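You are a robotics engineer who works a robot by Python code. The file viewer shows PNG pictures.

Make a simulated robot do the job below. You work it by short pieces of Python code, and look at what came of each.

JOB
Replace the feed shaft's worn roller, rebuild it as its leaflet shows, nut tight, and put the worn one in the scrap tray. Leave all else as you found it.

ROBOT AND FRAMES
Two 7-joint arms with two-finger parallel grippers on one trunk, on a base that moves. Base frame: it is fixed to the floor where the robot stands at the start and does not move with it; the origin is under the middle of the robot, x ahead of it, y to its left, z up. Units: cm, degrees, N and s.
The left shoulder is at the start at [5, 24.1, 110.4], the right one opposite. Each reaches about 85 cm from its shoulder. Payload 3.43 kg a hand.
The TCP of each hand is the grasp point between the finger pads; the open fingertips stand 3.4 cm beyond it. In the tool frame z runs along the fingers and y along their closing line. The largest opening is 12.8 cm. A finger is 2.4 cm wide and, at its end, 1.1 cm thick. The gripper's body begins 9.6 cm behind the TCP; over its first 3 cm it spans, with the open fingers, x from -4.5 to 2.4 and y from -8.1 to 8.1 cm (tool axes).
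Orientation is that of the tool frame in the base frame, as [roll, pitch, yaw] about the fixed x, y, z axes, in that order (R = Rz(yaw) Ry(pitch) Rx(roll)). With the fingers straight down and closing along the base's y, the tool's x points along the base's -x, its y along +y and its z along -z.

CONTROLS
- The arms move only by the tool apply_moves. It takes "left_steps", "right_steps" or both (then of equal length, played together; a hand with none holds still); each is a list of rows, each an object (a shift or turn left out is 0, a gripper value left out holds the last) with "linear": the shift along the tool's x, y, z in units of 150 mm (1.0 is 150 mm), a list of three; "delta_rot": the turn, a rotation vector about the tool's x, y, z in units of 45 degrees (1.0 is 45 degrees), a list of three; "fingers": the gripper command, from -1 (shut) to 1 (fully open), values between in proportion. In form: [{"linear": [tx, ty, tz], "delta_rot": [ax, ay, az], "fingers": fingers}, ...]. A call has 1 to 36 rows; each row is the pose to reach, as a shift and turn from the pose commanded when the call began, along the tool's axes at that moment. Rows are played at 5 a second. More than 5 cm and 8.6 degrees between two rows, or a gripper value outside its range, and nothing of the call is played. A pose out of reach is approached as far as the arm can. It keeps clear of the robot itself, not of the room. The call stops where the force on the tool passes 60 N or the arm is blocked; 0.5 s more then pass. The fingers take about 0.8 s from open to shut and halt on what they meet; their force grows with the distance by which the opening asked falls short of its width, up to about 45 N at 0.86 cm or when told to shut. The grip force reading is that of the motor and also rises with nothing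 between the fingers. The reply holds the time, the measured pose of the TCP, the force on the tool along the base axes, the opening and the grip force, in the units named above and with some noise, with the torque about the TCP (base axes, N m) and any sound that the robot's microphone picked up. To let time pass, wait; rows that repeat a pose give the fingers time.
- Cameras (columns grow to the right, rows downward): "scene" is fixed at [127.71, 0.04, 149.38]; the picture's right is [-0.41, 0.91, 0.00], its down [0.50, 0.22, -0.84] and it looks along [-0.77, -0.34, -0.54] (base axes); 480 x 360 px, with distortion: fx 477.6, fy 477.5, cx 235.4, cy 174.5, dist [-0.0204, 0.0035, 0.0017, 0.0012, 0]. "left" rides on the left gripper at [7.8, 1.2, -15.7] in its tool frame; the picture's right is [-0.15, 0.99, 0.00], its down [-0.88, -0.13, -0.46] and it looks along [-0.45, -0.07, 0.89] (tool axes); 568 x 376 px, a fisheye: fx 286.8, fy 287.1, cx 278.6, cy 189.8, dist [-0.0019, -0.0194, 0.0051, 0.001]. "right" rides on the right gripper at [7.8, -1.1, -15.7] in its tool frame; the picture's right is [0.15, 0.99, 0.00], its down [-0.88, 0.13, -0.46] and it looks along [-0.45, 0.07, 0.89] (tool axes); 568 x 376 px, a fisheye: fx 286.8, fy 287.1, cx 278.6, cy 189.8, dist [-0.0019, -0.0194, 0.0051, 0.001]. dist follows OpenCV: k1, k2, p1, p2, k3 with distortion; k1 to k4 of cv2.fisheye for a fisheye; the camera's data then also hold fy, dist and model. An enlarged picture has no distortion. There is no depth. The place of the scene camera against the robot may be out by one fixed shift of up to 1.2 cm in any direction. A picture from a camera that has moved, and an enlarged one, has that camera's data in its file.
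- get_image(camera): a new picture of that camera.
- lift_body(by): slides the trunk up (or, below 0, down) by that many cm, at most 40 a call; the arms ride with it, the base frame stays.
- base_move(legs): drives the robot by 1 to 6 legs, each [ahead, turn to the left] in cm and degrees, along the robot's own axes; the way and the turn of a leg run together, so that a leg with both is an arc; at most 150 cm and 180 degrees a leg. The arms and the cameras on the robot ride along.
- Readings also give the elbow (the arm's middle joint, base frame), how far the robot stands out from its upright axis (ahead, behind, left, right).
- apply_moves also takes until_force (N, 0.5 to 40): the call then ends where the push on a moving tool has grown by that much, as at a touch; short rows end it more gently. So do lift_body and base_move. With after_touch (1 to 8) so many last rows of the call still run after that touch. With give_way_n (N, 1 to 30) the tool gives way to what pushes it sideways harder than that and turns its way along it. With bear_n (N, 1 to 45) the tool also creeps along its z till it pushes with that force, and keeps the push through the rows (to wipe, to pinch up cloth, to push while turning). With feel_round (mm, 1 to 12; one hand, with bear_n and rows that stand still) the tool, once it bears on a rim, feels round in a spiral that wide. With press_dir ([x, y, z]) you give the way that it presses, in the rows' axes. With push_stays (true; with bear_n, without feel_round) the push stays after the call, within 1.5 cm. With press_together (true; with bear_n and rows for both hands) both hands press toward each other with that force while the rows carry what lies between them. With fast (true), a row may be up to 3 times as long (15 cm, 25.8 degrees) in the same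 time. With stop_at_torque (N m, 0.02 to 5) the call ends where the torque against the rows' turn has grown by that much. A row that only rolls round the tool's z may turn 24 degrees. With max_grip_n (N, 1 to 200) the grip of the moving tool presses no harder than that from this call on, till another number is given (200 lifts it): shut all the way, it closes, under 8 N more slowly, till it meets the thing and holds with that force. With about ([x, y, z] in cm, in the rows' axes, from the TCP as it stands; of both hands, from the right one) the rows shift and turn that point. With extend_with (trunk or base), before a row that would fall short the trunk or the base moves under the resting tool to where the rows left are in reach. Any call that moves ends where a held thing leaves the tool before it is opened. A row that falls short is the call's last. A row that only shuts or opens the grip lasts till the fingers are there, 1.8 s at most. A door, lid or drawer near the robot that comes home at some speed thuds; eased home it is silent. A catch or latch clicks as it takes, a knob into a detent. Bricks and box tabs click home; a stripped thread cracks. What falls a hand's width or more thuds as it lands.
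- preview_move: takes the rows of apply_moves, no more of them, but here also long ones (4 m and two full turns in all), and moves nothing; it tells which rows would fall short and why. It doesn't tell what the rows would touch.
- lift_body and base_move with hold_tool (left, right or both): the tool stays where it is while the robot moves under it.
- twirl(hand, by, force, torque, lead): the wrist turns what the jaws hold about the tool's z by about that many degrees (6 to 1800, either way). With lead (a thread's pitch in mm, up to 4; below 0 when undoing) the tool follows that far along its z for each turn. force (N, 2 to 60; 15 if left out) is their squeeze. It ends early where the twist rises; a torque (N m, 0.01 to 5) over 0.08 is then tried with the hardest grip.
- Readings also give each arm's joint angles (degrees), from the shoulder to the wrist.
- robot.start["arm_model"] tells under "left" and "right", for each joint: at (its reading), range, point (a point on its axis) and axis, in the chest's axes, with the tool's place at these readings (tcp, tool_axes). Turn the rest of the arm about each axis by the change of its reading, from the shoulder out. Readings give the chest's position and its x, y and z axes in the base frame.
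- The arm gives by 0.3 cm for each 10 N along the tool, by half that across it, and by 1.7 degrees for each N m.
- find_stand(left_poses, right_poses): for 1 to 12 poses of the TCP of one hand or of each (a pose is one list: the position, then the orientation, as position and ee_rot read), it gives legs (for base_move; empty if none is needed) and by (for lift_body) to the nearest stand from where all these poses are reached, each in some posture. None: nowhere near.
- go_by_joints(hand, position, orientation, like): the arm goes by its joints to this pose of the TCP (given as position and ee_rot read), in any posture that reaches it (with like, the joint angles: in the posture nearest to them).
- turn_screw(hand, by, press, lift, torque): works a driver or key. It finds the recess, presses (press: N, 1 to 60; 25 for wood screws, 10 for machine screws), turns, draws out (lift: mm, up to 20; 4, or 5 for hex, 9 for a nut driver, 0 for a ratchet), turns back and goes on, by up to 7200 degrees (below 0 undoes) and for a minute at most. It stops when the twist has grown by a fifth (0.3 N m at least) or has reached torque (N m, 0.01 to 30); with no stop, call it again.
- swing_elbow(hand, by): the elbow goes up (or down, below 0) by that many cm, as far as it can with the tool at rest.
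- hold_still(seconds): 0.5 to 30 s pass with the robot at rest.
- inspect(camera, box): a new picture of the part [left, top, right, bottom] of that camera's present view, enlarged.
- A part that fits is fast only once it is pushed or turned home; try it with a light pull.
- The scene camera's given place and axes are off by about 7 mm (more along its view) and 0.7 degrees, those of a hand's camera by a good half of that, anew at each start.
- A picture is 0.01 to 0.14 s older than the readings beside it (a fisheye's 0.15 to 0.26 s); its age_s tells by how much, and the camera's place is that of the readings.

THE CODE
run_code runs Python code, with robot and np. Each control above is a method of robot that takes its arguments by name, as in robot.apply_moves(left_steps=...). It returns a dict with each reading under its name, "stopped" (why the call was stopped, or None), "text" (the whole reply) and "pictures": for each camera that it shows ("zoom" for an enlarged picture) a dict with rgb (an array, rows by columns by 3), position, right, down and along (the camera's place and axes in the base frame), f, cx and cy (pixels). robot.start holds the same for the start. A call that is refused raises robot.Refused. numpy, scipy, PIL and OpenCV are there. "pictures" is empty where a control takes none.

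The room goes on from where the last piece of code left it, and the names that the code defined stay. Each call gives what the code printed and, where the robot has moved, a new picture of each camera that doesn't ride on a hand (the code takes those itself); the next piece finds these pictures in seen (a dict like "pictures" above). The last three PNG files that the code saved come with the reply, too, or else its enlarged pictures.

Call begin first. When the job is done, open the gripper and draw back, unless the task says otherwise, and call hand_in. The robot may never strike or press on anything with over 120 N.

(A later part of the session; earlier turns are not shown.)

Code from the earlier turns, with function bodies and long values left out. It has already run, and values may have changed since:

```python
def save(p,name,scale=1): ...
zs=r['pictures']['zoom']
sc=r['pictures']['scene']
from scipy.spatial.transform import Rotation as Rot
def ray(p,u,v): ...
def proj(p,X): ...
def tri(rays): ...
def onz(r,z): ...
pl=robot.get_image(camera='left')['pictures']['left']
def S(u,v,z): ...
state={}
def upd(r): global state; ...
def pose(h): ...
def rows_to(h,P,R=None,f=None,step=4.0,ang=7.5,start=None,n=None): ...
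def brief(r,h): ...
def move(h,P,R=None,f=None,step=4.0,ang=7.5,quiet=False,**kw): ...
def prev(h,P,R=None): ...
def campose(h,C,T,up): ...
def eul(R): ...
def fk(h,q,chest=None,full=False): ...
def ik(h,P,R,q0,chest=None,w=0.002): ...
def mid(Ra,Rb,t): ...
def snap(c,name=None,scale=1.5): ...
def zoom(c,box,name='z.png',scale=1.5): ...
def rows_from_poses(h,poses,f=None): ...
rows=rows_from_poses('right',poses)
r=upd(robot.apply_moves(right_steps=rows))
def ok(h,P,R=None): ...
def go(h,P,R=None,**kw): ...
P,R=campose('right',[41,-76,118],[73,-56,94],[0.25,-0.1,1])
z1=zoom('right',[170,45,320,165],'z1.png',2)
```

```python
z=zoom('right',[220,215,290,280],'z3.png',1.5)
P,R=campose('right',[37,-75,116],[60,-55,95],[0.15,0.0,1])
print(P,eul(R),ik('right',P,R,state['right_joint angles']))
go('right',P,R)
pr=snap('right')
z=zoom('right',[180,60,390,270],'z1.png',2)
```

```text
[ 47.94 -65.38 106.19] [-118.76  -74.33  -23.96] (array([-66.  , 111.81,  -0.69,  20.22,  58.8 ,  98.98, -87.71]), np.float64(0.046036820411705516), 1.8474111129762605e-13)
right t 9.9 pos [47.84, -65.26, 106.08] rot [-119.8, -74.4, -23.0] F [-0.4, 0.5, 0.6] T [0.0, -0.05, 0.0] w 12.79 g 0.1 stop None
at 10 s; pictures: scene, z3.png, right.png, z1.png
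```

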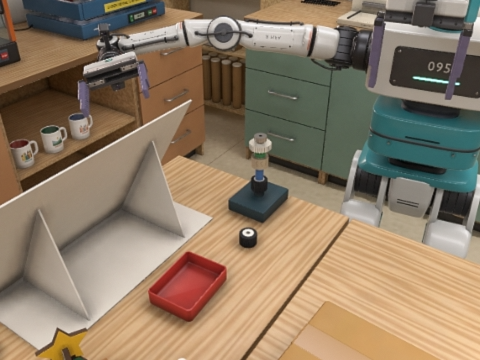

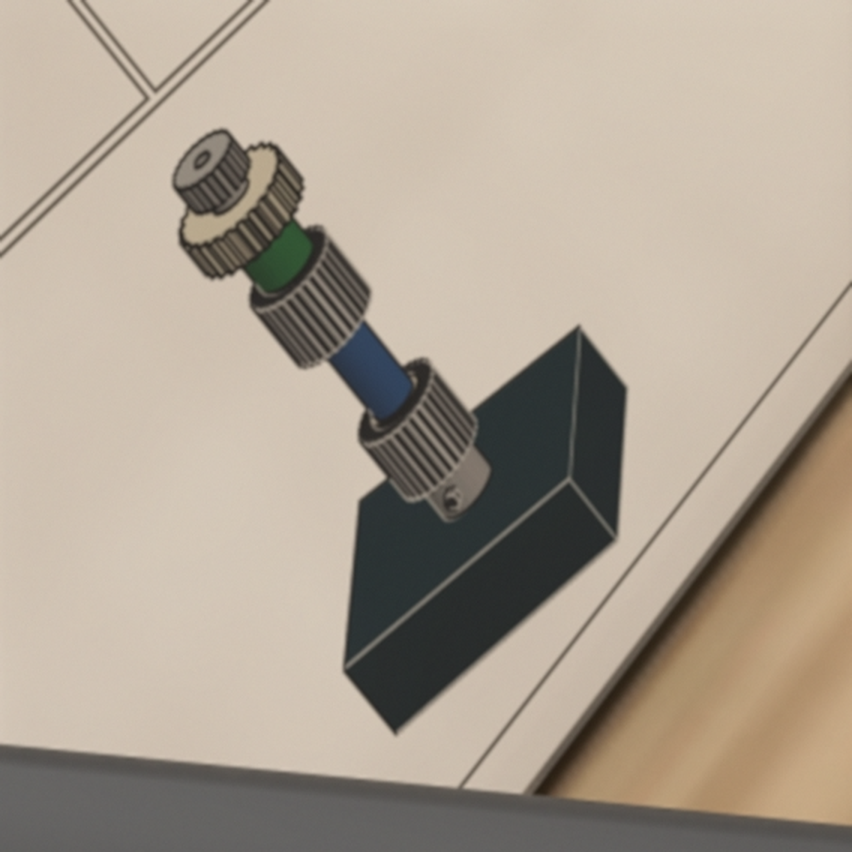

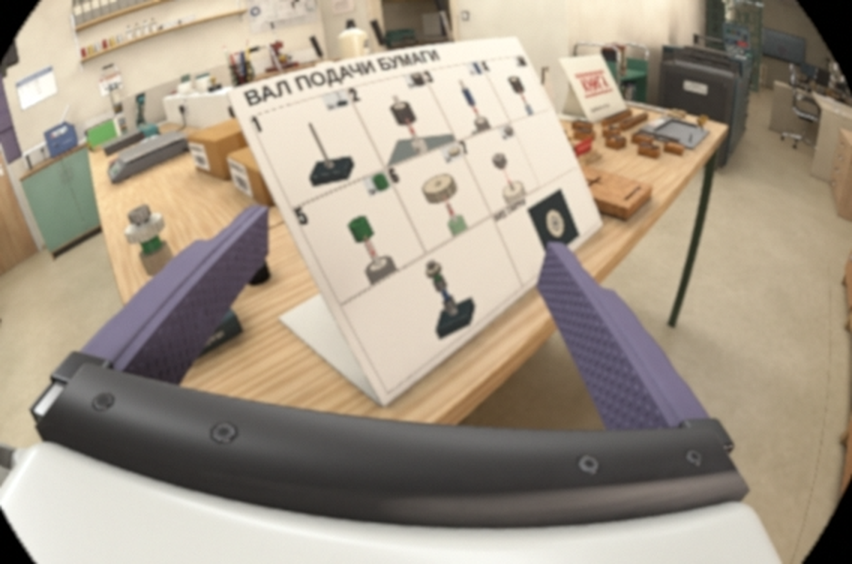

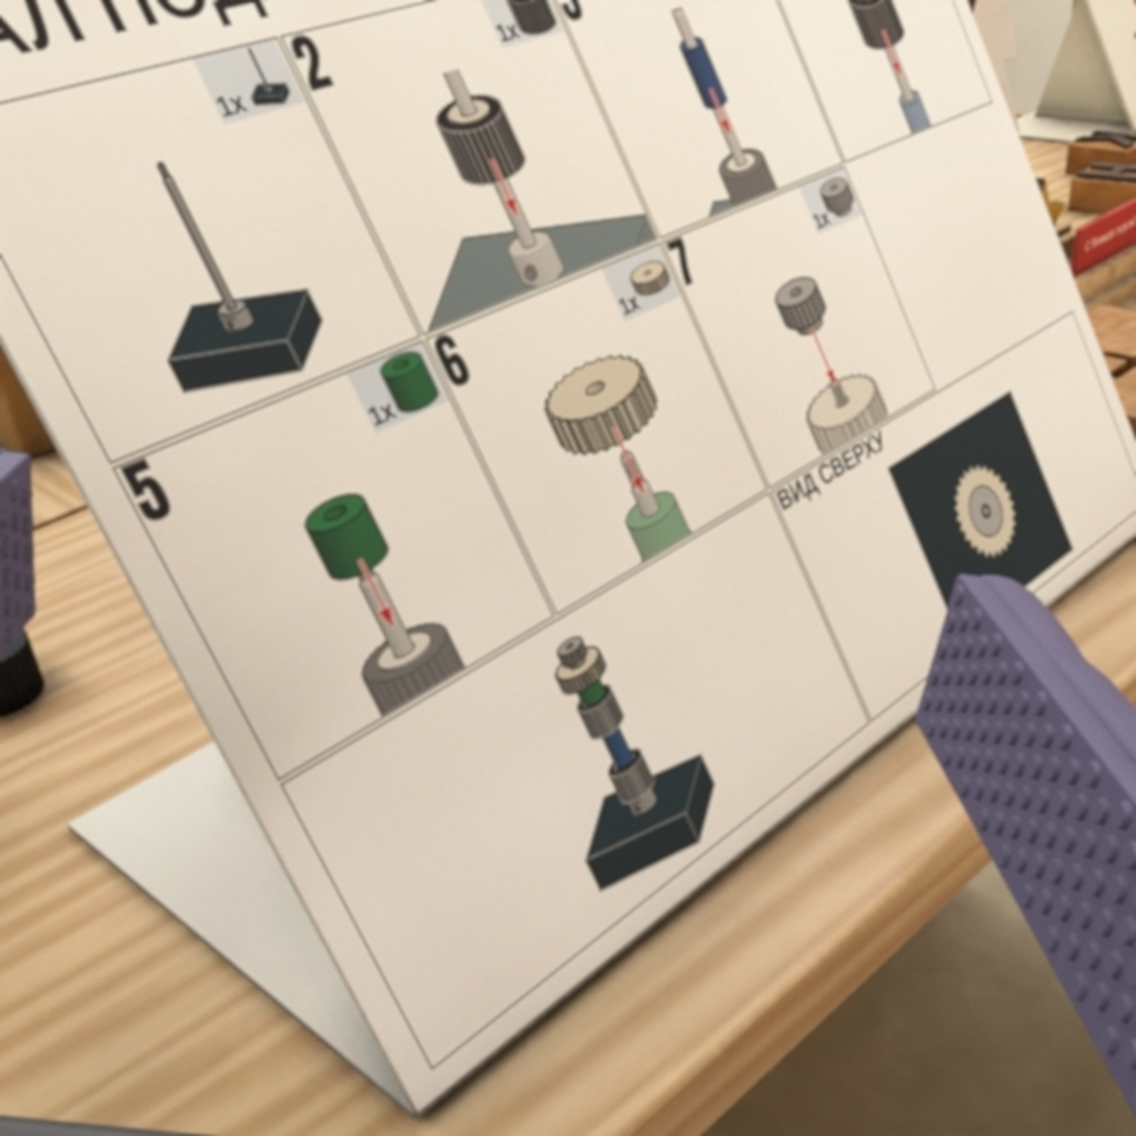

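```python
prL=pr
print('board corner top-left',tri([ray(sc,478/2.5,251/2.5),ray(pr,231/1.5,96/1.5)]))
print('foot corner',tri([ray(sc,531/2.5,546/2.5),ray(pr,279/1.5,319/1.5)]))
print('board bottom-left',onz(ray(pr,386/1.5,404/1.5),85.8))
q1=np.array(state['right_joint angles']);print(q1)
for C,up in (([24,-55,108],[0,0,1]),([24,-55,110],[0.3,-0.3,1]),([22,-52,110],[0.5,-0.5,1])):
    P,R=campose('right',C,[47.7,-30,93],up)
    print(P,eul(R),ik('right',P,R,q1)); print(ok('right',P,R))
```

```text
board corner top-left (array([ 54.79, -41.25, 112.23]), [0.25, 0.25])
foot corner (array([ 55.64, -36.89,  85.97]), [0.42, 0.42])
board bottom-left [ 53.19 -55.3   85.8 ]
[-64.9 111.7  -1.6  21.1  58.5  98.6 -88.4]
[ 35.06 -43.2  101.15] [-66.54 -80.69 -66.57] (array([-66.  ,  55.03,  61.58, 105.81,  -8.89,  62.28, -88.12]), np.float64(0.002784428684921371), 1.4210854715202004e-14)
True
[ 34.89 -43.5  102.41] [-92.49 -58.76 -52.6 ] (array([-66.  ,  46.37,  69.02, 117.08, -21.58,  49.77, -51.57]), np.float64(0.003556793977735728), 1.4210854715202004e-14)
True
[ 34.01 -41.76 102.29] [-96.39 -48.19 -60.81] (array([-66.  ,  36.85,  71.19, 131.12, -37.15,  37.24, -26.46]), np.float64(0.004896353296253486), 1.4210854715202004e-14)
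True
at 10 s; pictures: scene
```

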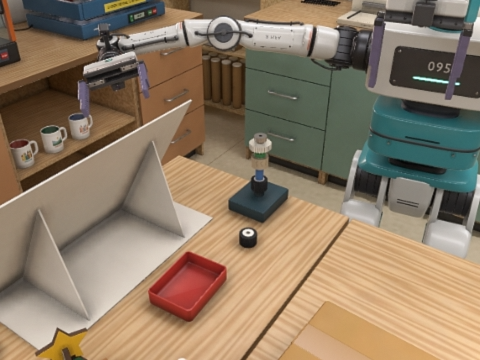

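```python
P,R=campose('right',[24,-55,108],[47.7,-30,93],[0,0,1])
go('right',P,R)
robot.hold_still(seconds=0.5)
pr=snap('right')
u,v=proj(pr,[47.7,-30,95])
zA=zoom('right',[u-85,v-85,u+85,v+85],'z1.png',2)
print({k:v for k,v in zA.items() if k!='rgb'})
```

```text
right t 12.2 pos [34.88, -43.41, 101.11] rot [-65.3, -80.4, -67.4] F [0.3, 0.2, 0.0] T [-0.04, -0.02, 0.0] w 12.79 g 0.1 stop None
{'position': array([ 23.8 , -55.22, 108.01]), 'right': array([ 0.73, -0.68, -0.  ]), 'down': array([-0.27, -0.28, -0.92]), 'along': array([ 0.63,  0.67, -0.39]), 'f': 890.6, 'cx': 275.2, 'cy': 328.9, 'age_s': 0.204}
at 13 s; pictures: scene, right.png, z1.png
```

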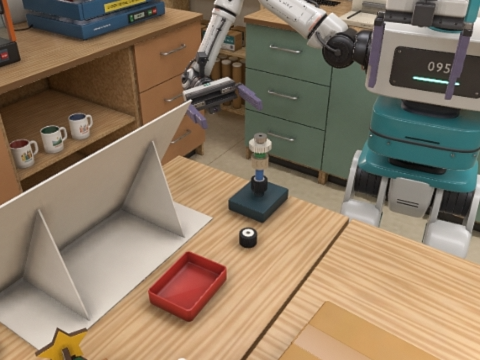

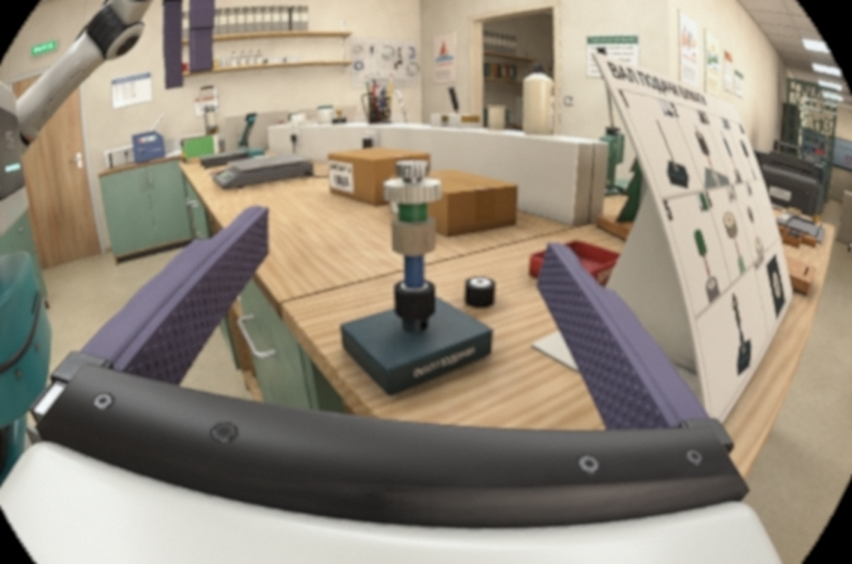

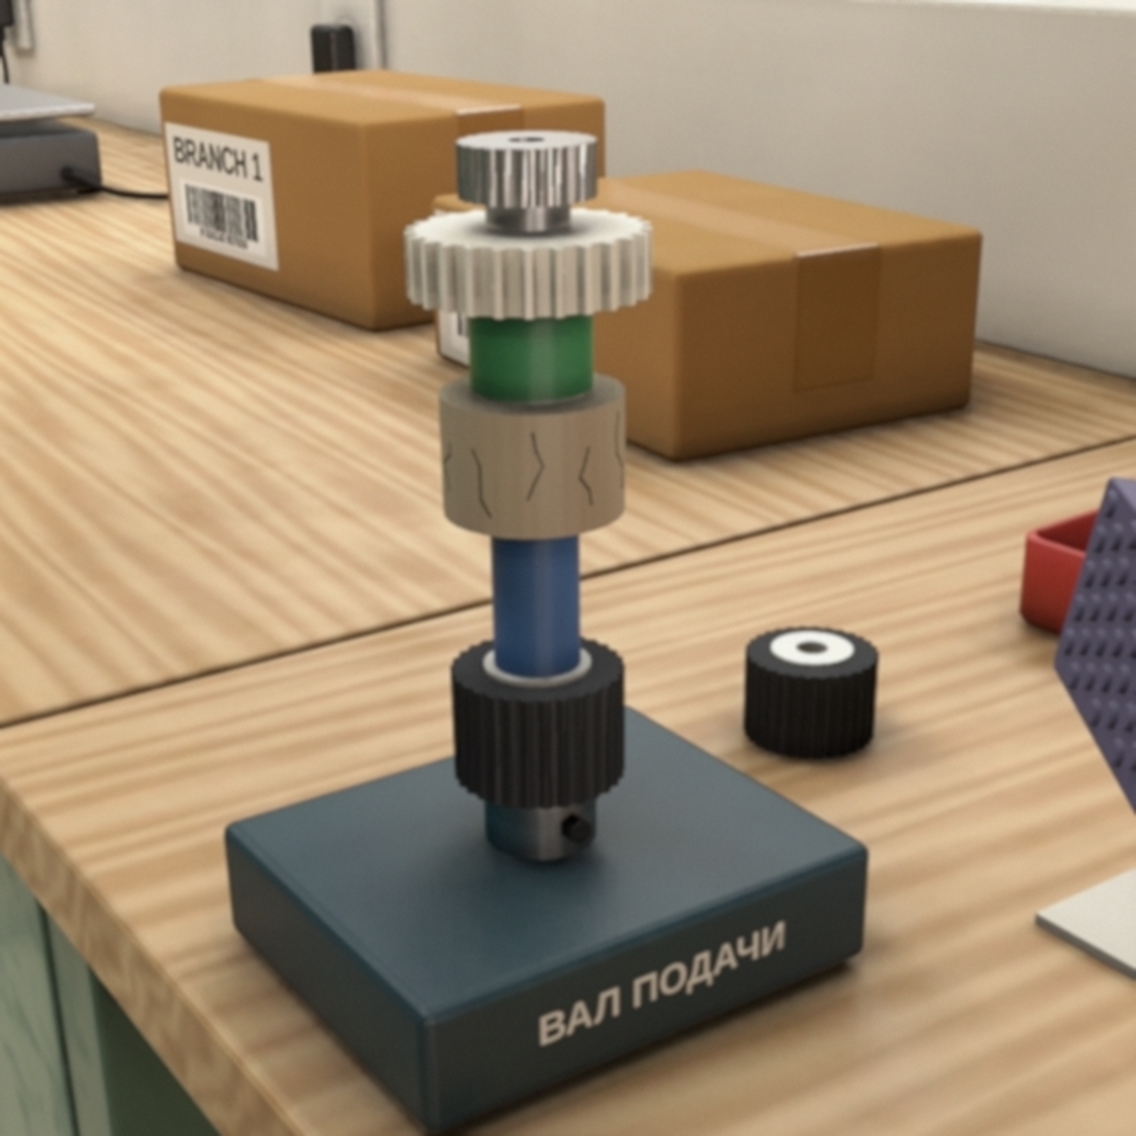

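```python
def rz(p,U,V,s=2): return ray(p,(U+0.5)/s-0.5,(V+0.5)/s-0.5)
print(tri([rz(zA,527,140),rz(zs,484,96)]))
print('newroller',tri([rz(zA,812,647),ray(sc,620/2.5,581/2.5)]))
def hz(r,ax,rad):
    o,d=r; D=np.linalg.norm(np.array(ax)-o[:2]); return o[2]+d[2]/np.linalg.norm(d[:2])*(D-rad)
def dia(p,U1,U2,V,ax):
    a=rz(p,U1,V)[1][:2];b=rz(p,U2,V)[1][:2]
    an=np.arccos(a@b/np.linalg.norm(a)/np.linalg.norm(b)); return 2*np.sin(an/2)*np.linalg.norm(np.array(ax)-p['position'][:2])
ax=[47.6,-30.1]
for n,U1,U2,V,Uc,Vt,Vb in [('nut',457,598,170,528,153,208),('collar',488,570,215,528,208,233),('gear',405,653,260,528,250,320),('green',470,593,350,531,320,402),('worn',441,626,450,533,414,540),('blue',492,580,600,536,540,676),('roll',452,625,720,538,700,806),('col',486,597,820,540,806,861)]:
    D=dia(zA,U1,U2,V,ax); print(n,round(D,2),round(hz(rz(zA,Uc,Vt),ax,D/2),2),round(hz(rz(zA,Uc,Vb),ax,D/2),2))
for U,V in [(226,830),(425,1020),(868,848),(630,707)]: print(onz(rz(zA,U,V),88.3))
for U,V in [(234,922),(432,1134),(861,950)]: print(onz(rz(zA,U,V),85.8))
```

```text
(array([ 47.37, -29.68, 103.6 ]), [0.39, 0.39])
newroller (array([ 60.27, -26.89,  88.81]), [0.23, 0.23])
nut 2.66 103.78 102.8
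collar 1.57 102.71 102.25
gear 4.77 102.23 100.96
green 2.42 100.71 99.12
worn 3.72 99.06 96.55
blue 1.83 96.22 93.25
roll 3.7 93.13 90.72
col 2.44 90.38 89.06
[ 42.93 -23.55  88.3 ]
[ 41.47 -32.57  88.3 ]
[ 52.98 -34.23  88.3 ]
[ 54.51 -25.18  88.3 ]
[ 42.97 -23.49  85.8 ]
[ 41.37 -32.79  85.8 ]
[ 52.75 -34.42  85.8 ]
at 13 s; pictures: none, as the robot has not moved
```

```python
def down(yaw): return Rot.from_euler('xyz',[180,0,yaw],degrees=True).as_matrix()
print(state['right_joint angles'])
for yaw in (170,-145,-100,-10,80):
    print('yaw',yaw)
    for Pq in ([47.5,-30,112],[47.5,-30,100],[60.3,-27,89.8],[43,-48,89.5],[52,-18,89.5]):
        best=None
        for j7 in (-150,-50,50,150):
            q,e,m=ik('right',np.array(Pq),down(yaw),[20,105,10,70,-20,100,j7])
            if best is None or (e<0.05,m)>(best[1]<0.05,best[2]): best=(q,e,m)
        print('  ',Pq,best[0].round(0),round(best[1],2),round(best[2]))
ql=state['left_joint angles']
for C in ([47.5,2,106],[42,2,106],[35,0,106]):
    P,R=campose('left',C,[47.5,-30,95],[0,0,1])
    print(C,P,eul(R),[ik('left',P,R,qq) for qq in (ql,[60,20,-40,70,0,40,0])])
```

```text
[4.1, 121.6, -65.5, 105.2, 52.3, 85.2, -141.2]
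yaw 170
   [47.5, -30, 112] [ -29.  147.   38.   78.  -43.   94. -147.] 0.0 0
   [47.5, -30, 100] [ -36.  141.   34.   93.  -50.   77. -141.] 0.0 6
   [60.3, -27, 89.8] [  82.   29.  -64.   57. -108.  104. -145.] 0.0 11
   [43, -48, 89.5] [ -28.  124.    8.   93.  -59.   66. -163.] 0.0 9
   [52, -18, 89.5] [-43. 147.  11.  97. -10.  39. 172.] 15.76 0
yaw -145
   [47.5, -30, 112] [-29. 147.  37.  78. -42.  93. 167.] 0.0 0
   [47.5, -30, 100] [-31. 147.  25.  93. -42.  72. 169.] 0.0 0
   [60.3, -27, 89.8] [  96.   36.  -94.   74.  -90.   89. -172.] 4.74 0
   [43, -48, 89.5] [-28. 125.   6.  93. -58.  65. 151.] 0.0 21
   [52, -18, 89.5] [  76.   31.  -62.   86. -105.  109. -165.] 0.0 6
yaw -100
   [47.5, -30, 112] [-29. 147.  37.  78. -42.  93. 122.] 0.0 0
   [47.5, -30, 100] [-32. 146.  26.  93. -44.  73. 124.] 0.0 1
   [60.3, -27, 89.8] [ 127.   28. -147.  107.  -96.   45. -172.] 16.58 0
   [43, -48, 89.5] [-29. 121.  11.  93. -62.  69. 109.] 0.0 26
   [52, -18, 89.5] [ -66.  147.   62.  111.  -91.   71. -172.] 11.26 0
yaw -10
   [47.5, -30, 112] [-30. 146.  40.  78. -45.  95.  34.] 0.0 1
   [47.5, -30, 100] [-37. 140.  36.  93. -52.  78.  40.] 0.0 7
   [60.3, -27, 89.8] [-66. 147.  53.  69. -63.  74.  36.] 2.56 0
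   [43, -48, 89.5] [-31. 117.  17.  93. -67.  73.  21.] 0.0 30
   [52, -18, 89.5] [-66. 147.  61.  89. -69.  75.  58.] 1.13 0
yaw 80
   [47.5, -30, 112] [-30. 145.  41.  78. 135. -95. 124.] 0.0 2
   [47.5, -30, 100] [-36. 140.  35.  93. -51.  78. -51.] 0.0 7
   [60.3, -27, 89.8] [  82.   29.  -65.   57. -108.  104.  -55.] 0.0 11
   [43, -48, 89.5] [-30. 120.  13.  93. 116. -70. 110.] 0.0 27
   [52, -18, 89.5] [  75.   30.  -61.   86. -106.  110.  -31.] 0.0 5
[47.5, 2, 106] [ 47.5  -14.67 100.44] [ 45.69 -78.14  43.6 ] [(array([ 54.01,  19.29, -62.65,  87.24, -34.97,  33.19, -75.93]), np.float64(0.0017127480366287313), 42.28708941799341), (array([ 49.22,  16.55, -55.42,  87.24, -46.51,  36.77, -68.67]), np.float64(0.0008219310732262984), 39.552492411526416)]
[42, 2, 106] [ 44.83 -14.45 100.52] [ 44.8  -77.97  54.22] [(array([ 52.67,  25.31, -68.55, 103.07, -37.89,  11.8 , -73.72]), np.float64(0.0020552750595312394), 40.92866580637744), (array([ 47.48,  23.14, -62.13, 103.08, -56.84,  15.78, -58.44]), np.float64(0.0009999869549639153), 40.92455435675217)]
[35, 0, 106] [ 41.42 -15.41 100.52] [ 44.75 -77.96  67.15] [(array([ 55.17,  25.92, -79.94, 117.35, -32.54, -18.66, -82.28]), np.float64(0.002567339073997354), 26.64631998603663), (array([ 60.5 ,  26.54, -85.38, 117.35, -40.57, -21.63, -70.7 ]), np.float64(0.0021272442439532425), 26.645219808160775)]
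at 13 s; pictures: none, as the robot has not moved
```

```python
for n,(u,v,z) in dict(w1=(360,44,5),w2=(485,26,5),leg1=(390,140,0),leg2=(265,146,0),cab=(400,143,8),cab2=(565,152,8),edge=(375,213,85.8),edge2=(600,226,85.8),edge3=(180,216,85.8)).items():
    print(n,onz(ray(pl,u/1.5,v/1.5),z))
print(state['stands out'],state['trunk travel left (down, up)'])
for ch in ([0,0,110.3],[0,0,120.3],[8,0,120.3]):
  print(ch)
  for Pq in ([47.5,-30,112],[47.5,-30,100],[60.3,-27,89.8],[63,-18,89.5],[74,-30,91]):
    out=[]
    for q0 in ([-20,125,10,80,-50,80,10],[60,50,-40,80,-90,100,10]):
        q,e,m=ik('right',np.array(Pq),down(20),q0,chest=ch); out.append((q.round(0),round(e,1),round(m)))
    print('  ',Pq,*out)
```

```text
w1 [ 15.35 -17.63   5.  ]
w2 [14.92 18.34  5.  ]
leg1 [ 45.94 -14.09   0.  ]
leg2 [ 40.1  -53.86   0.  ]
cab [ 46.26 -10.73   8.  ]
cab2 [54.48 37.8   8.  ]
edge [ 43.17 -10.    85.8 ]
edge2 [48.22 16.57 85.8 ]
edge3 [ 38.94 -34.78  85.8 ]
[42.8, 28.0, 29.5, 66.1] [-27.0, 13.1]
[0, 0, 110.3]
   [47.5, -30, 112] (array([-29., 147.,  36.,  78., -42.,  92.,   2.]), np.float64(0.0), 0) (array([121.,  45., -91.,  78., -72., 115.,  17.]), np.float64(0.0), 0)
   [47.5, -30, 100] (array([-33., 145.,  28.,  93., -46.,  73.,   5.]), np.float64(0.0), 2) (array([ 89.,  51., -64.,  93., -89., 115.,  23.]), np.float64(0.0), 0)
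   [60.3, -27, 89.8] (array([-66., 147.,  52.,  69., -62.,  73.,   6.]), np.float64(2.7), 0) (array([  79.,   28.,  -59.,   57., -113.,  106.,    4.]), np.float64(0.0), 9)
   [63, -18, 89.5] (array([-66., 147.,  57.,  78., -67.,  67.,  17.]), np.float64(7.8), 0) (array([  83.,   12.,  -63.,   42., -114.,  102.,    5.]), np.float64(0.0), 13)
   [74, -30, 91] (array([-66., 147.,  49.,  59., -60.,  65.,  -4.]), np.float64(12.0), 0) (array([  93.,    8.,  -76.,    8., -105.,   86.,  -21.]), np.float64(6.4), 6)
[0, 0, 120.3]
   [47.5, -30, 112] (array([-32., 145.,  28.,  91., -44.,  76.,   5.]), np.float64(0.0), 2) (array([ 95.,  50., -69.,  91., -86., 115.,  22.]), np.float64(0.0), 0)
   [47.5, -30, 100] (array([-43., 144.,  25.,  98., -52.,  60.,  10.]), np.float64(0.0), 3) (array([  65.,   49.,  -50.,   98., -104.,  112.,   20.]), np.float64(0.0), 3)
   [60.3, -27, 89.8] (array([-66., 147.,  38.,  78., -59.,  53.,   7.]), np.float64(5.5), 0) (array([  70.,   27.,  -61.,   56., -116.,   95.,    3.]), np.float64(0.0), 20)
   [63, -18, 89.5] (array([-66., 147.,  44.,  85., -65.,  51.,  18.]), np.float64(10.5), 0) (array([  75.,   12.,  -64.,   40., -117.,   92.,    4.]), np.float64(0.0), 23)
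   [74, -30, 91] (array([-66., 147.,  37.,  67., -54.,  50.,  -3.]), np.float64(14.2), 0) (array([ 85.,   9., -85.,   8., -95.,  77., -21.]), np.float64(6.5), 6)
[8, 0, 120.3]
   [47.5, -30, 112] (array([-18., 137.,  24., 110., -48.,  75.,  13.]), np.float64(0.0), 10) (array([ 95.,  61., -67., 110., -77., 115.,  33.]), np.float64(0.0), 0)
   [47.5, -30, 100] (array([-31., 136.,  20., 117., -60.,  58.,  20.]), np.float64(0.0), 11) (array([ 58.,  60., -45., 117., -97., 112.,  30.]), np.float64(0.0), 3)
   [60.3, -27, 89.8] (array([-66., 147.,  37.,  85., -62.,  55.,  14.]), np.float64(0.4), 0) (array([  60.,   40.,  -57.,   84., -114.,  100.,   16.]), np.float64(0.0), 15)
   [63, -18, 89.5] (array([-66., 147.,  45.,  92., -69.,  53.,  26.]), np.float64(5.8), 0) (array([  65.,   26.,  -61.,   75., -116.,   99.,   21.]), np.float64(0.0), 16)
   [74, -30, 91] (array([-66., 147.,  37.,  70., -55.,  54.,  -1.]), np.float64(8.3), 0) (array([  83.,    9.,  -66.,    8., -113.,   86.,  -22.]), np.float64(0.3), 6)
at 13 s; pictures: none, as the robot has not moved
```

```python
r=upd(robot.lift_body(by=11)); brief(r,'right'); print(r['chest position'], r['right_joint angles'])
q1=np.array(state['right_joint angles'])
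for q0 in ([0,125,-10,110,-40,80,10],[60,70,-50,110,-80,105,20]):
    q,e,m=ik('right',np.array([38,-32,114.]),down(20),q0);print(q,e,m)
    for t in np.linspace(0,1,7):
        p,r_,pts=fk('right',q1+(q-q1)*t,full=True);print('  ',p,r_[:,2],pts[3])
print(ok('right',[38,-32,114.],down(20)))
```

```text
right t 14.7 pos [34.81, -43.43, 112.09] rot [-66.0, -80.4, -66.8] F [-0.9, 0.2, 0.0] T [-0.01, 0.05, 0.01] w 12.79 g 0.0 stop None
[0.03, -0.01, 120.78] [2.9, 122.0, -65.0, 105.0, 52.8, 85.9, -141.3]
[ -9.26 141.87  13.8  111.03 -41.17  73.22   4.49] 0.0003319457816710014 5.125960921037034
   [ 34.94 -43.38 112.19] [0.68 0.73 0.07] [  5.12 -51.38 135.69]
   [ 34.   -36.98 113.39] [ 0.4   0.91 -0.08] [  6.01 -50.34 137.43]
   [ 32.22 -32.81 113.14] [ 0.12  0.95 -0.29] [  6.96 -49.13 139.11]
   [ 30.92 -31.07 112.11] [-0.1   0.83 -0.55] [  7.94 -47.77 140.72]
   [ 31.23 -31.2  111.32] [-0.21  0.59 -0.78] [  8.94 -46.26 142.22]
   [ 33.66 -32.02 111.72] [-0.18  0.29 -0.94] [  9.94 -44.63 143.6 ]
   [ 38. -32. 114.] [ 0.  0. -1.] [ 10.92 -42.89 144.82]
[101.88  65.26 -71.63 111.02 -73.69 115.    30.21] 0.0015251134556650357 1.4210854715202004e-14
   [ 34.94 -43.38 112.19] [0.68 0.73 0.07] [  5.12 -51.38 135.69]
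   [ 30.42 -36.18 113.97] [0.33 0.92 0.21] [  2.4  -53.46 130.66]
   [ 25.7  -31.07 113.78] [-0.1   0.98  0.18] [  2.59 -54.74 125.46]
   [ 22.93 -28.64 111.39] [-0.46  0.89 -0.08] [  5.39 -55.19 121.42]
   [ 24.26 -28.68 108.49] [-0.59  0.66 -0.47] [  9.95 -54.78 119.62]
   [ 30.07 -30.24 108.33] [-0.41  0.34 -0.85] [ 15.04 -53.54 120.63]
   [ 38. -32. 114.] [ 0.  0. -1.] [ 19.28 -51.49 124.41]
True
at 15 s; pictures: scene
```

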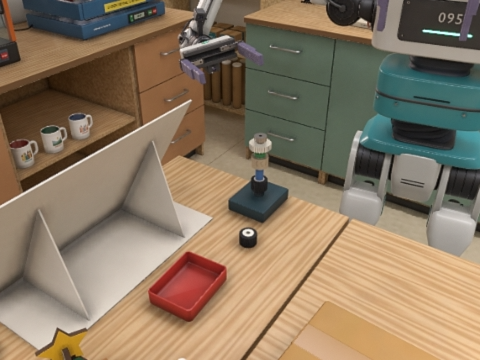

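```python
go('right',[33,-32,116.],down(20)); print(state['right_joint angles'],state['right_elbow'])
r=upd(robot.base_move(legs=[[9,0]])); print(r['text'])
pr=snap('right'); pl2=snap('left')
```

```text
right t 17.9 pos [33.09, -31.88, 116.23] rot [179.6, -0.4, 19.8] F [-0.4, -0.7, 0.2] T [-0.05, 0.0, -0.02] w 12.79 g 0.0 stop None
[3.8, 146.7, 5.8, 118.6, -34.7, 72.6, 0.9] [5.13, -41.01, 146.98]
clock: 19.5
left_position: [45.78, -4.14, 127.72]
left_ee_rot: [180.0, 0.0, 180.0]
left_ft_force: [0.2, 0.1, -0.2]
left_torque: [-0.02, -0.03, 0.03]
left_width: 12.82
left_grasp_force: 0.1
left_joint angles: [123.4, 0.0, -74.6, 69.3, -61.5, 113.7, -100.0]
left_elbow: [39.41, 22.26, 138.62]
right_position: [41.92, -31.84, 116.24]
right_ee_rot: [179.7, -0.2, 19.9]
right_ft_force: [0.1, 0.2, 0.0]
right_torque: [0.01, 0.03, -0.03]
right_width: 12.79
right_grasp_force: 0.0
right_joint angles: [3.7, 146.7, 5.7, 118.4, -34.5, 72.7, 0.7]
right_elbow: [14.25, -41.17, 147.15]
trunk travel left (down, up): [-38.0, 2.1]
robot x, y, heading: [9.21, 0.08, -0.0]
stands out: [42.3, 28.0, 29.6, 47.8]
chest position: [8.75, 0.0, 120.82]
chest axes: [[1.0, 0.0, 0.0004], [0.0, 1.0, 0.0], [-0.0004, 0.0, 1.0]]
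at 19 s; pictures: scene, right.png, left.png
```

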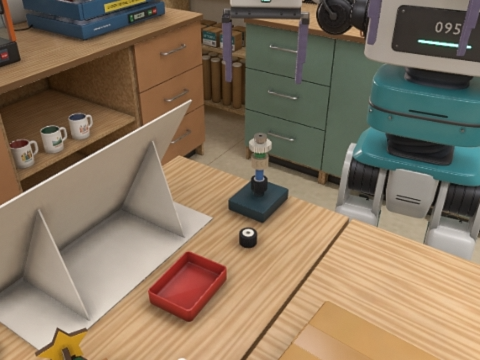

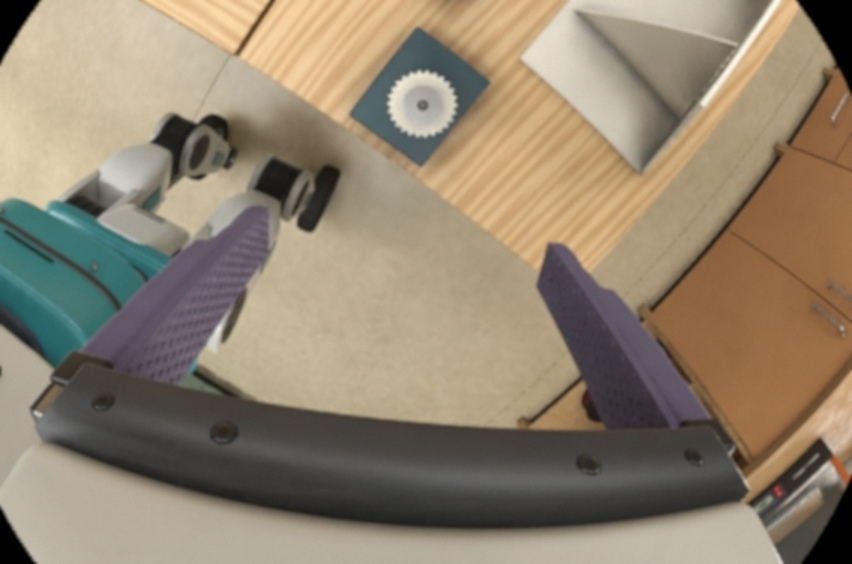

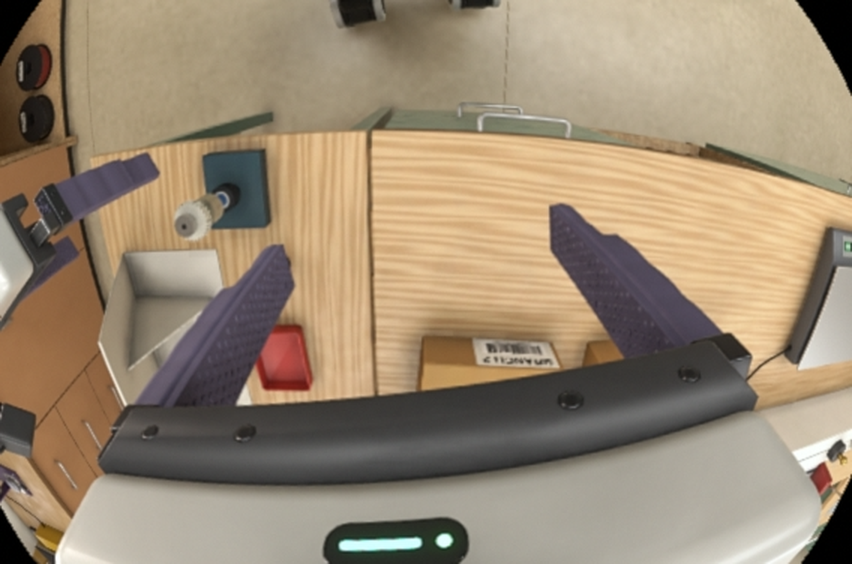

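```python
u,v=proj(pr,[47.5,-30,103.6])
zB=zoom('right',[u-45,v-45,u+45,v+45],'z1.png',1.5)
q1=np.array(state['left_joint angles'])
PV,RV=campose('left',[37.5,-1,106],[47.5,-30,95],[0,0,1])
print(PV,eul(RV))
for q0 in (q1,[50,25,-70,110,-30,-10,-80],[20,40,-40,110,-50,30,-60]):
    q,e,m=ik('left',PV,RV,q0);print(q,e,m)
    for t in np.linspace(0,1,5):
        p,r_,pts=fk('left',q1+(q-q1)*t,full=True);print('  ',p,r_[:,2],pts[3])
print(ok('left',PV,RV))
```

```text
[ 42.91 -16.69 100.22] [ 48.48 -78.65  59.9 ]
[ 25.47  22.47 -72.23 112.84 -50.8   -4.67 -89.93] 0.0021839914963225735 31.16193556971527
   [ 45.74  -4.19 127.67] [ 0. -0. -1.] [ 39.33  22.19 138.34]
   [ 45.15 -12.93 116.16] [-0.32 -0.46 -0.83] [ 44.33  25.24 126.19]
   [ 42.47 -18.96 110.44] [-0.43 -0.82 -0.38] [ 43.56  28.28 113.13]
   [ 42.16 -20.42 106.84] [-0.17 -0.99  0.04] [ 37.27  31.27 101.84]
   [ 42.91 -16.69 100.22] [ 0.32 -0.94  0.13] [26.95 34.2  94.57]
[ 25.08  22.36 -71.82 112.84 -47.74  -4.38 -93.25] 0.000977840212378214 31.155732305381605
   [ 45.74  -4.19 127.67] [ 0. -0. -1.] [ 39.33  22.19 138.34]
   [ 44.82 -12.96 116.29] [-0.34 -0.46 -0.82] [ 44.34  25.22 126.15]
   [ 42.07 -18.96 110.87] [-0.45 -0.82 -0.36] [ 43.54  28.25 113.03]
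   [ 42.   -20.37 107.31] [-0.17 -0.98  0.06] [ 37.19  31.23 101.72]
   [ 42.91 -16.69 100.22] [ 0.32 -0.94  0.13] [26.79 34.15 94.47]
[   4.67   11.36  -49.97  112.84 -104.83   19.62  -51.48] 0.0030677196325493332 31.16270239009485
   [ 45.74  -4.19 127.67] [ 0. -0. -1.] [ 39.33  22.19 138.34]
   [ 47.14 -12.67 113.96] [-0.22 -0.41 -0.88] [ 44.69  23.79 123.59]
   [ 44.53 -19.32 106.04] [-0.31 -0.78 -0.54] [ 42.06  25.42 108.09]
   [ 42.88 -21.27 102.78] [-0.11 -0.99 -0.13] [32.12 27.06 95.95]
   [ 42.91 -16.69 100.22] [ 0.32 -0.94  0.13] [17.55 28.72 90.34]
True
at 19 s; pictures: scene, z1.png
```

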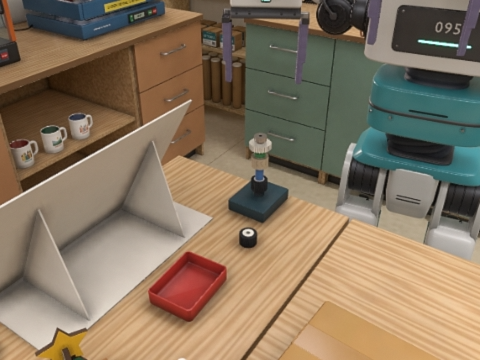

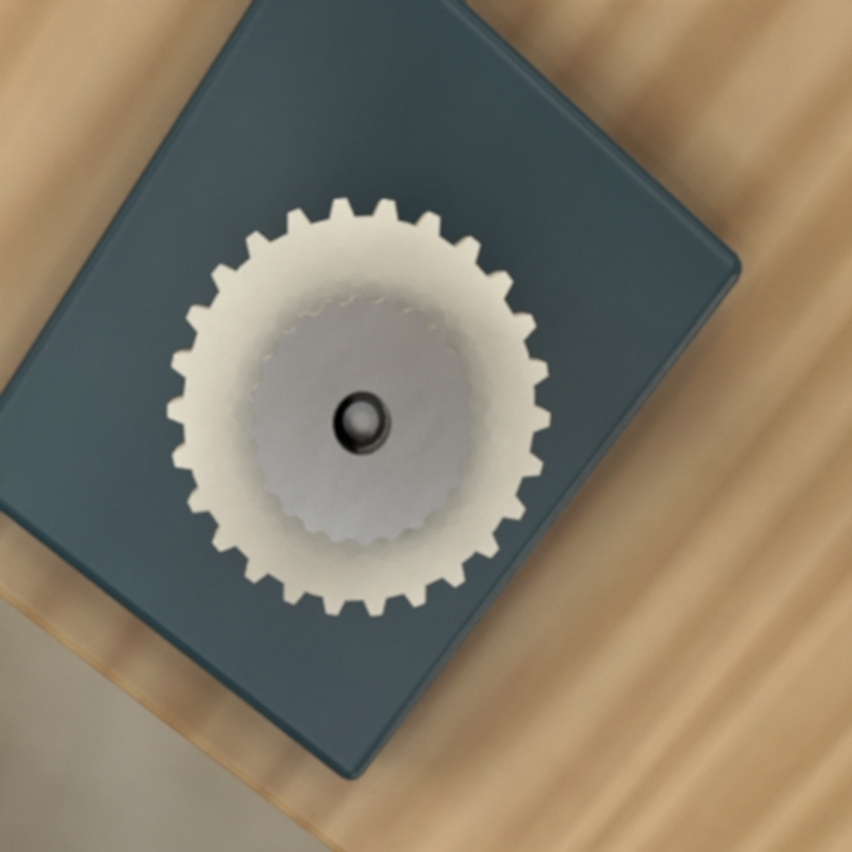

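```python
print('from top',onz(rz(zB,362,423,1.5),103.6))
go('left',[41,-9,110],RV); print(state['left_elbow'])
go('left',PV,RV); print(state['left_elbow'],state['left_joint angles'])
upd(robot.hold_still(seconds=0.5))
pl=snap('left')
u,v=proj(pl,[47.5,-30,99])
zC=zoom('left',[u-60,v-60,u+60,v+60],'z1.png',2)
```

```text
from top [ 47.61 -29.18 103.6 ]
left t 23.6 pos [41.22, -8.94, 110.04] rot [47.3, -78.6, 61.1] F [0.8, 0.0, 0.0] T [-0.02, 0.01, 0.01] w 12.82 g 0.3 stop None
[37.15, 42.73, 112.18]
left t 24.9 pos [42.74, -16.78, 100.46] rot [48.4, -78.7, 60.1] F [-0.2, -0.7, -0.3] T [0.0, 0.02, 0.02] w 12.82 g 0.0 stop None
[38.81, 34.17, 104.87] [58.9, 22.5, -107.5, 113.6, -72.2, -35.2, -47.1]
at 25 s; pictures: scene, left.png, z1.png
```

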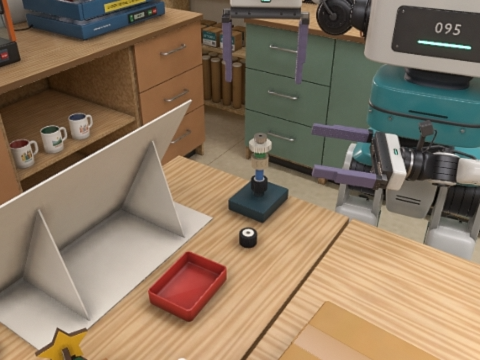

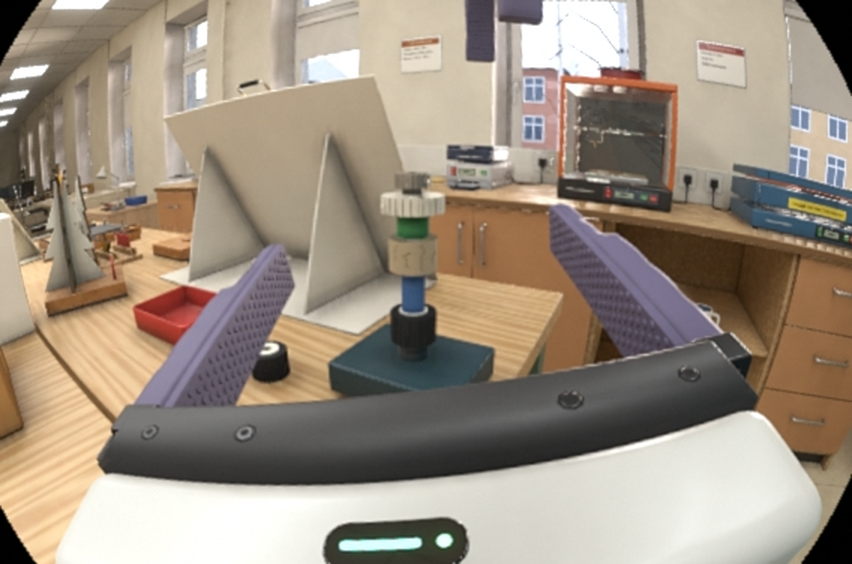

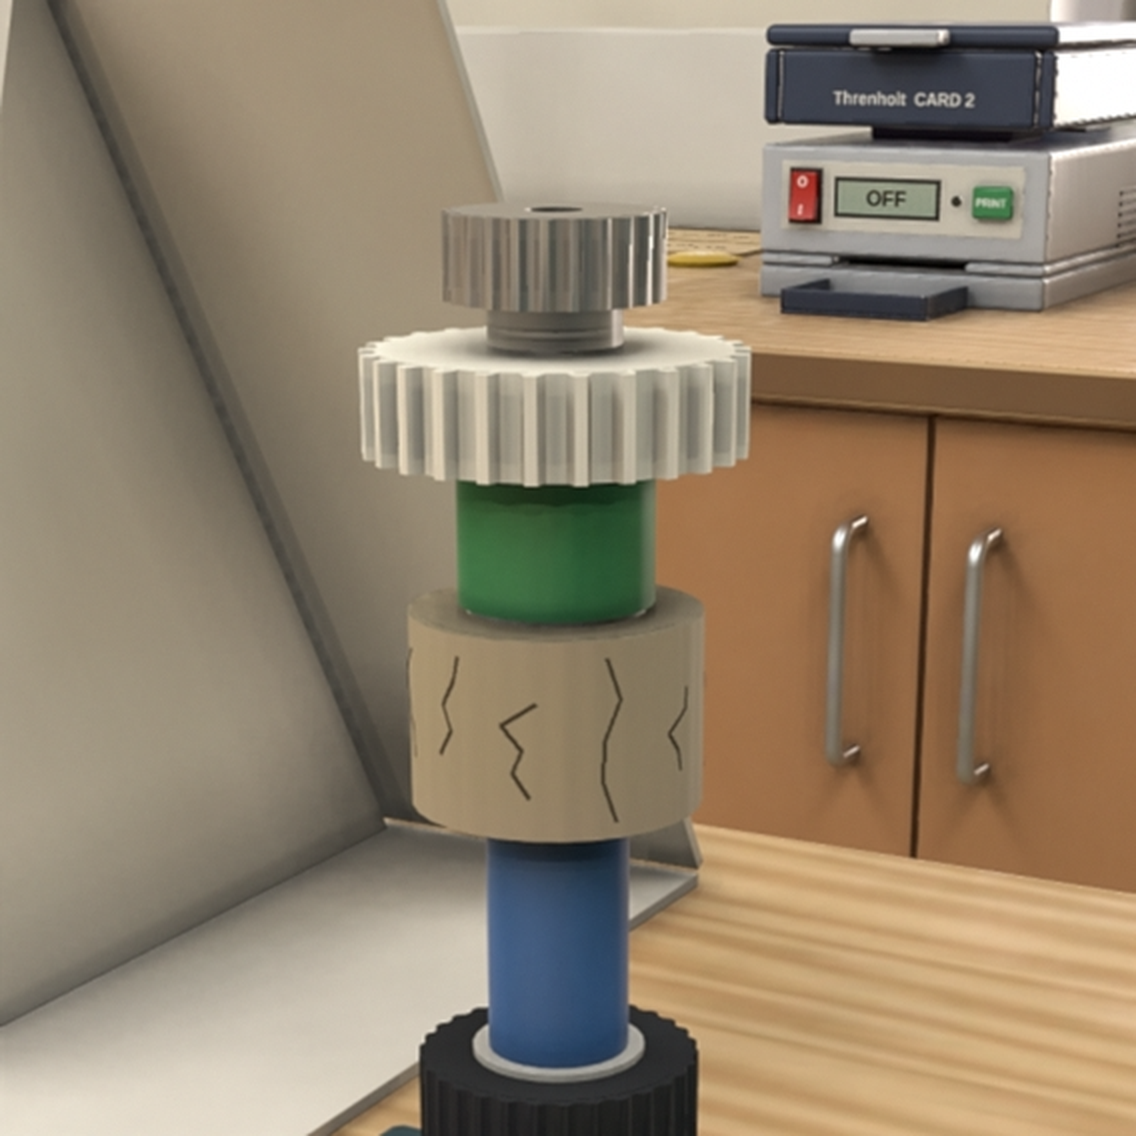

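```python
print(tri([rz(zB,362,423,1.5),rz(zC,555,209),rz(zA,527,140)]))
def F(w): return float(np.clip(w/6.4-1,-1,1))
r=upd(robot.swing_elbow(hand='right',by=-20)); brief(r,'right'); print(r['right_joint angles'],r['right_elbow'])
go('right',[47.6,-29.5,109],down(20),f=F(3.8)); print(state['right_joint angles'],state['right_elbow'])
upd(robot.hold_still(seconds=0.8)); brief(state,'right')
def views(zc=103.5,hl=45,hs=32,xy=None,right=True):
    xy=xy or AX
    out={}
    p=snap('left',False); u,v=proj(p,[*xy,zc]); out['l']=zoom('left',[u-hl,v-hl,u+hl,v+hl],'zl.png',1.5)
    u,v=proj(sc,[*xy,zc]); out['s']=zoom('scene',[u-hs*4/3,v-hs,u+hs*4/3,v+hs],'zs.png',2)
    if right:
        p=snap('right',False); u,v=proj(p,[*xy,zc]); out['r']=zoom('right',[u-55,v-55,u+55,v+55],'zr.png',1.5)
    return out
AX=[47.6,-29.5]
V=views(104.5)
```

```text
(array([ 47.47, -29.17, 103.63]), [0.15, 0.19, 0.15])
right t 27.9 pos [41.99, -31.77, 116.2] rot [179.7, -0.3, 19.9] F [-1.0, 0.0, -0.1] T [0.0, 0.02, 0.03] w 12.79 g 0.0 stop None
[-59.7, 109.3, 94.0, 118.6, -64.4, 112.9, 33.6] [24.31, -52.67, 127.34]
right t 29.2 pos [47.9, -29.36, 108.97] rot [-179.9, 0.1, 19.9] F [-1.0, -0.7, -0.2] T [-0.02, 0.0, 0.04] w 4.8 g 0.1 stop None
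[-54.7, 116.9, 70.6, 114.6, -70.8, 95.0, 29.8] [27.04, -51.07, 129.31]
right t 30.1 pos [47.88, -29.37, 109.0] rot [-179.9, 0.0, 19.9] F [0.4, -0.3, 1.0] T [0.02, -0.02, 0.01] w 3.82 g 0.0 stop None
at 30 s; pictures: scene, zl.png, zs.png, zr.png
```

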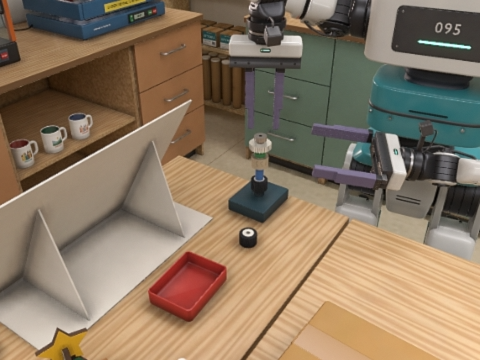

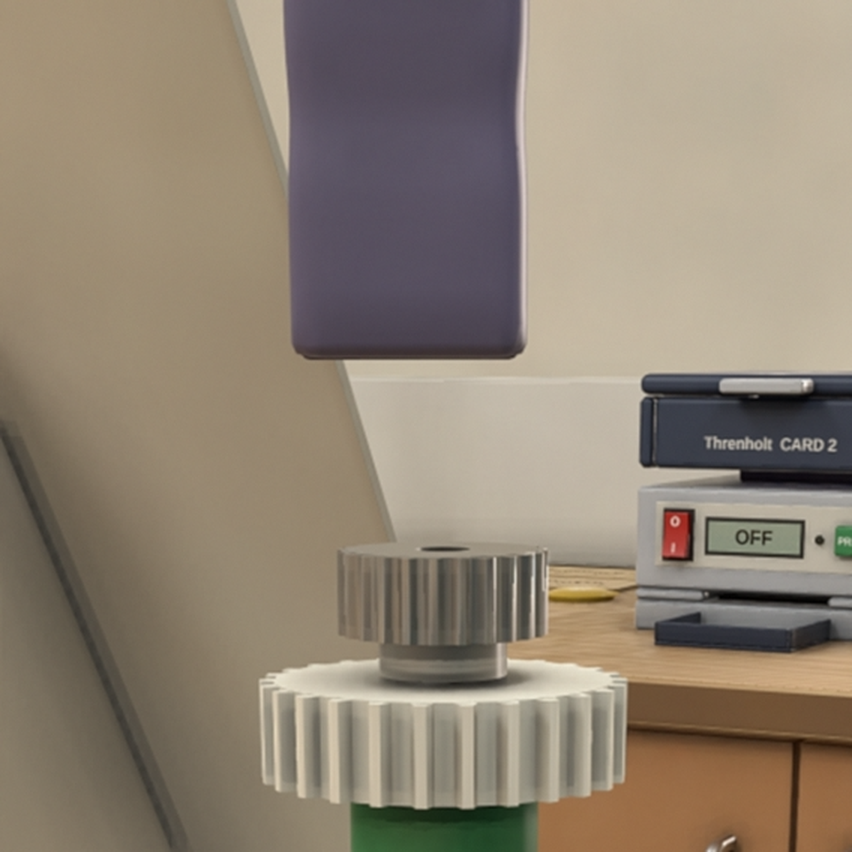

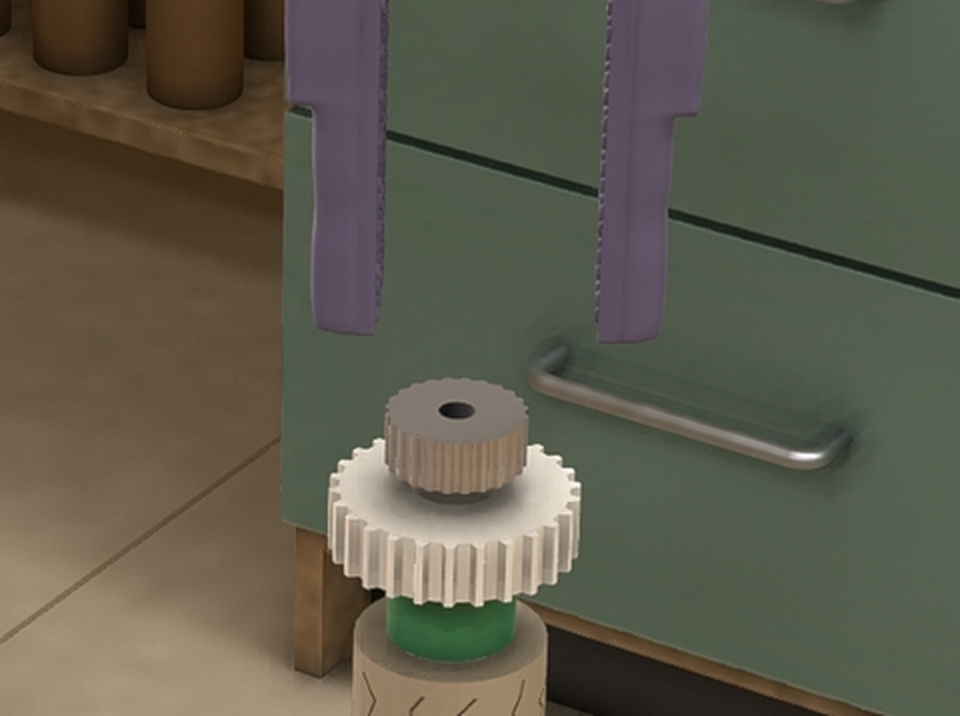

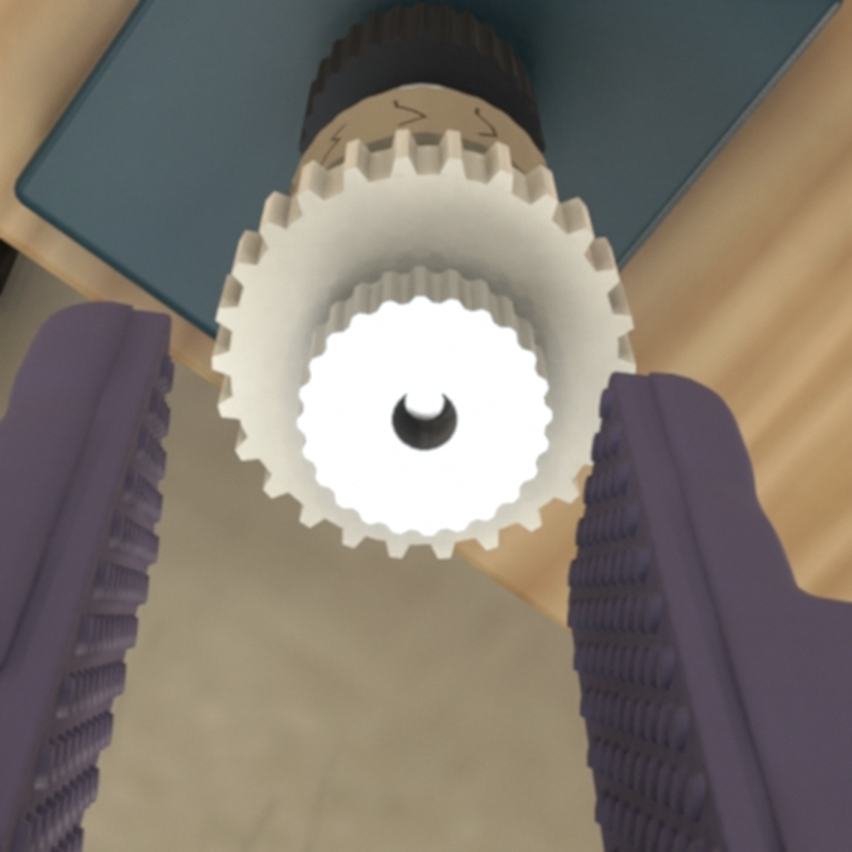

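```python
for i in range(4):
    r=upd(robot.hold_still(seconds=0.5)); print(r['right_position'],r['right_ee_rot'],r['right_ft_force'],r['right_torque'],r['chest position'])
def settle(t=0.5): return upd(robot.hold_still(seconds=t))
def fine(h,P,R,f=None,tol=0.04,n=3,**kw):
    for i in range(n):
        settle()
        p,R0=pose(h); e=np.linalg.norm(p-np.array(P)); a=np.degrees(np.linalg.norm(Rot.from_matrix(R0.T@R).as_rotvec()))
        if e<tol and a<0.25: break
        if e>1: go(h,P,R,f=f,quiet=True,**kw)
        else: move(h,P,R,f=f,quiet=True,**kw)
        if state['stopped']: break
    else: settle()
    brief(state,h)
AX=[47.65,-30.0]
RD=down(20)
fine('right',[*AX,107.2],RD)
V=views(103.5)
```

```text
[47.88, -29.37, 109.0] [-179.9, 0.0, 19.9] [0.2, 0.8, -0.6] [-0.03, -0.03, 0.0] [8.79, -0.03, 120.88]
[47.88, -29.37, 109.0] [-179.9, 0.0, 19.9] [0.2, -0.3, -0.1] [0.01, 0.0, 0.0] [8.79, -0.03, 120.88]
[47.88, -29.37, 109.0] [-179.9, 0.0, 19.9] [-0.7, -0.2, -0.8] [0.01, 0.0, 0.02] [8.79, -0.03, 120.88]
[47.88, -29.37, 109.0] [-179.9, 0.0, 19.9] [0.9, -0.1, -1.0] [0.0, -0.02, 0.02] [8.79, -0.03, 120.88]
right t 36.0 pos [47.84, -29.88, 107.36] rot [-180.0, 0.0, 19.8] F [0.8, 0.0, -0.3] T [-0.03, 0.0, 0.02] w 3.82 g 0.0 stop None
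at 36 s; pictures: scene, zl.png, zs.png, zr.png
```

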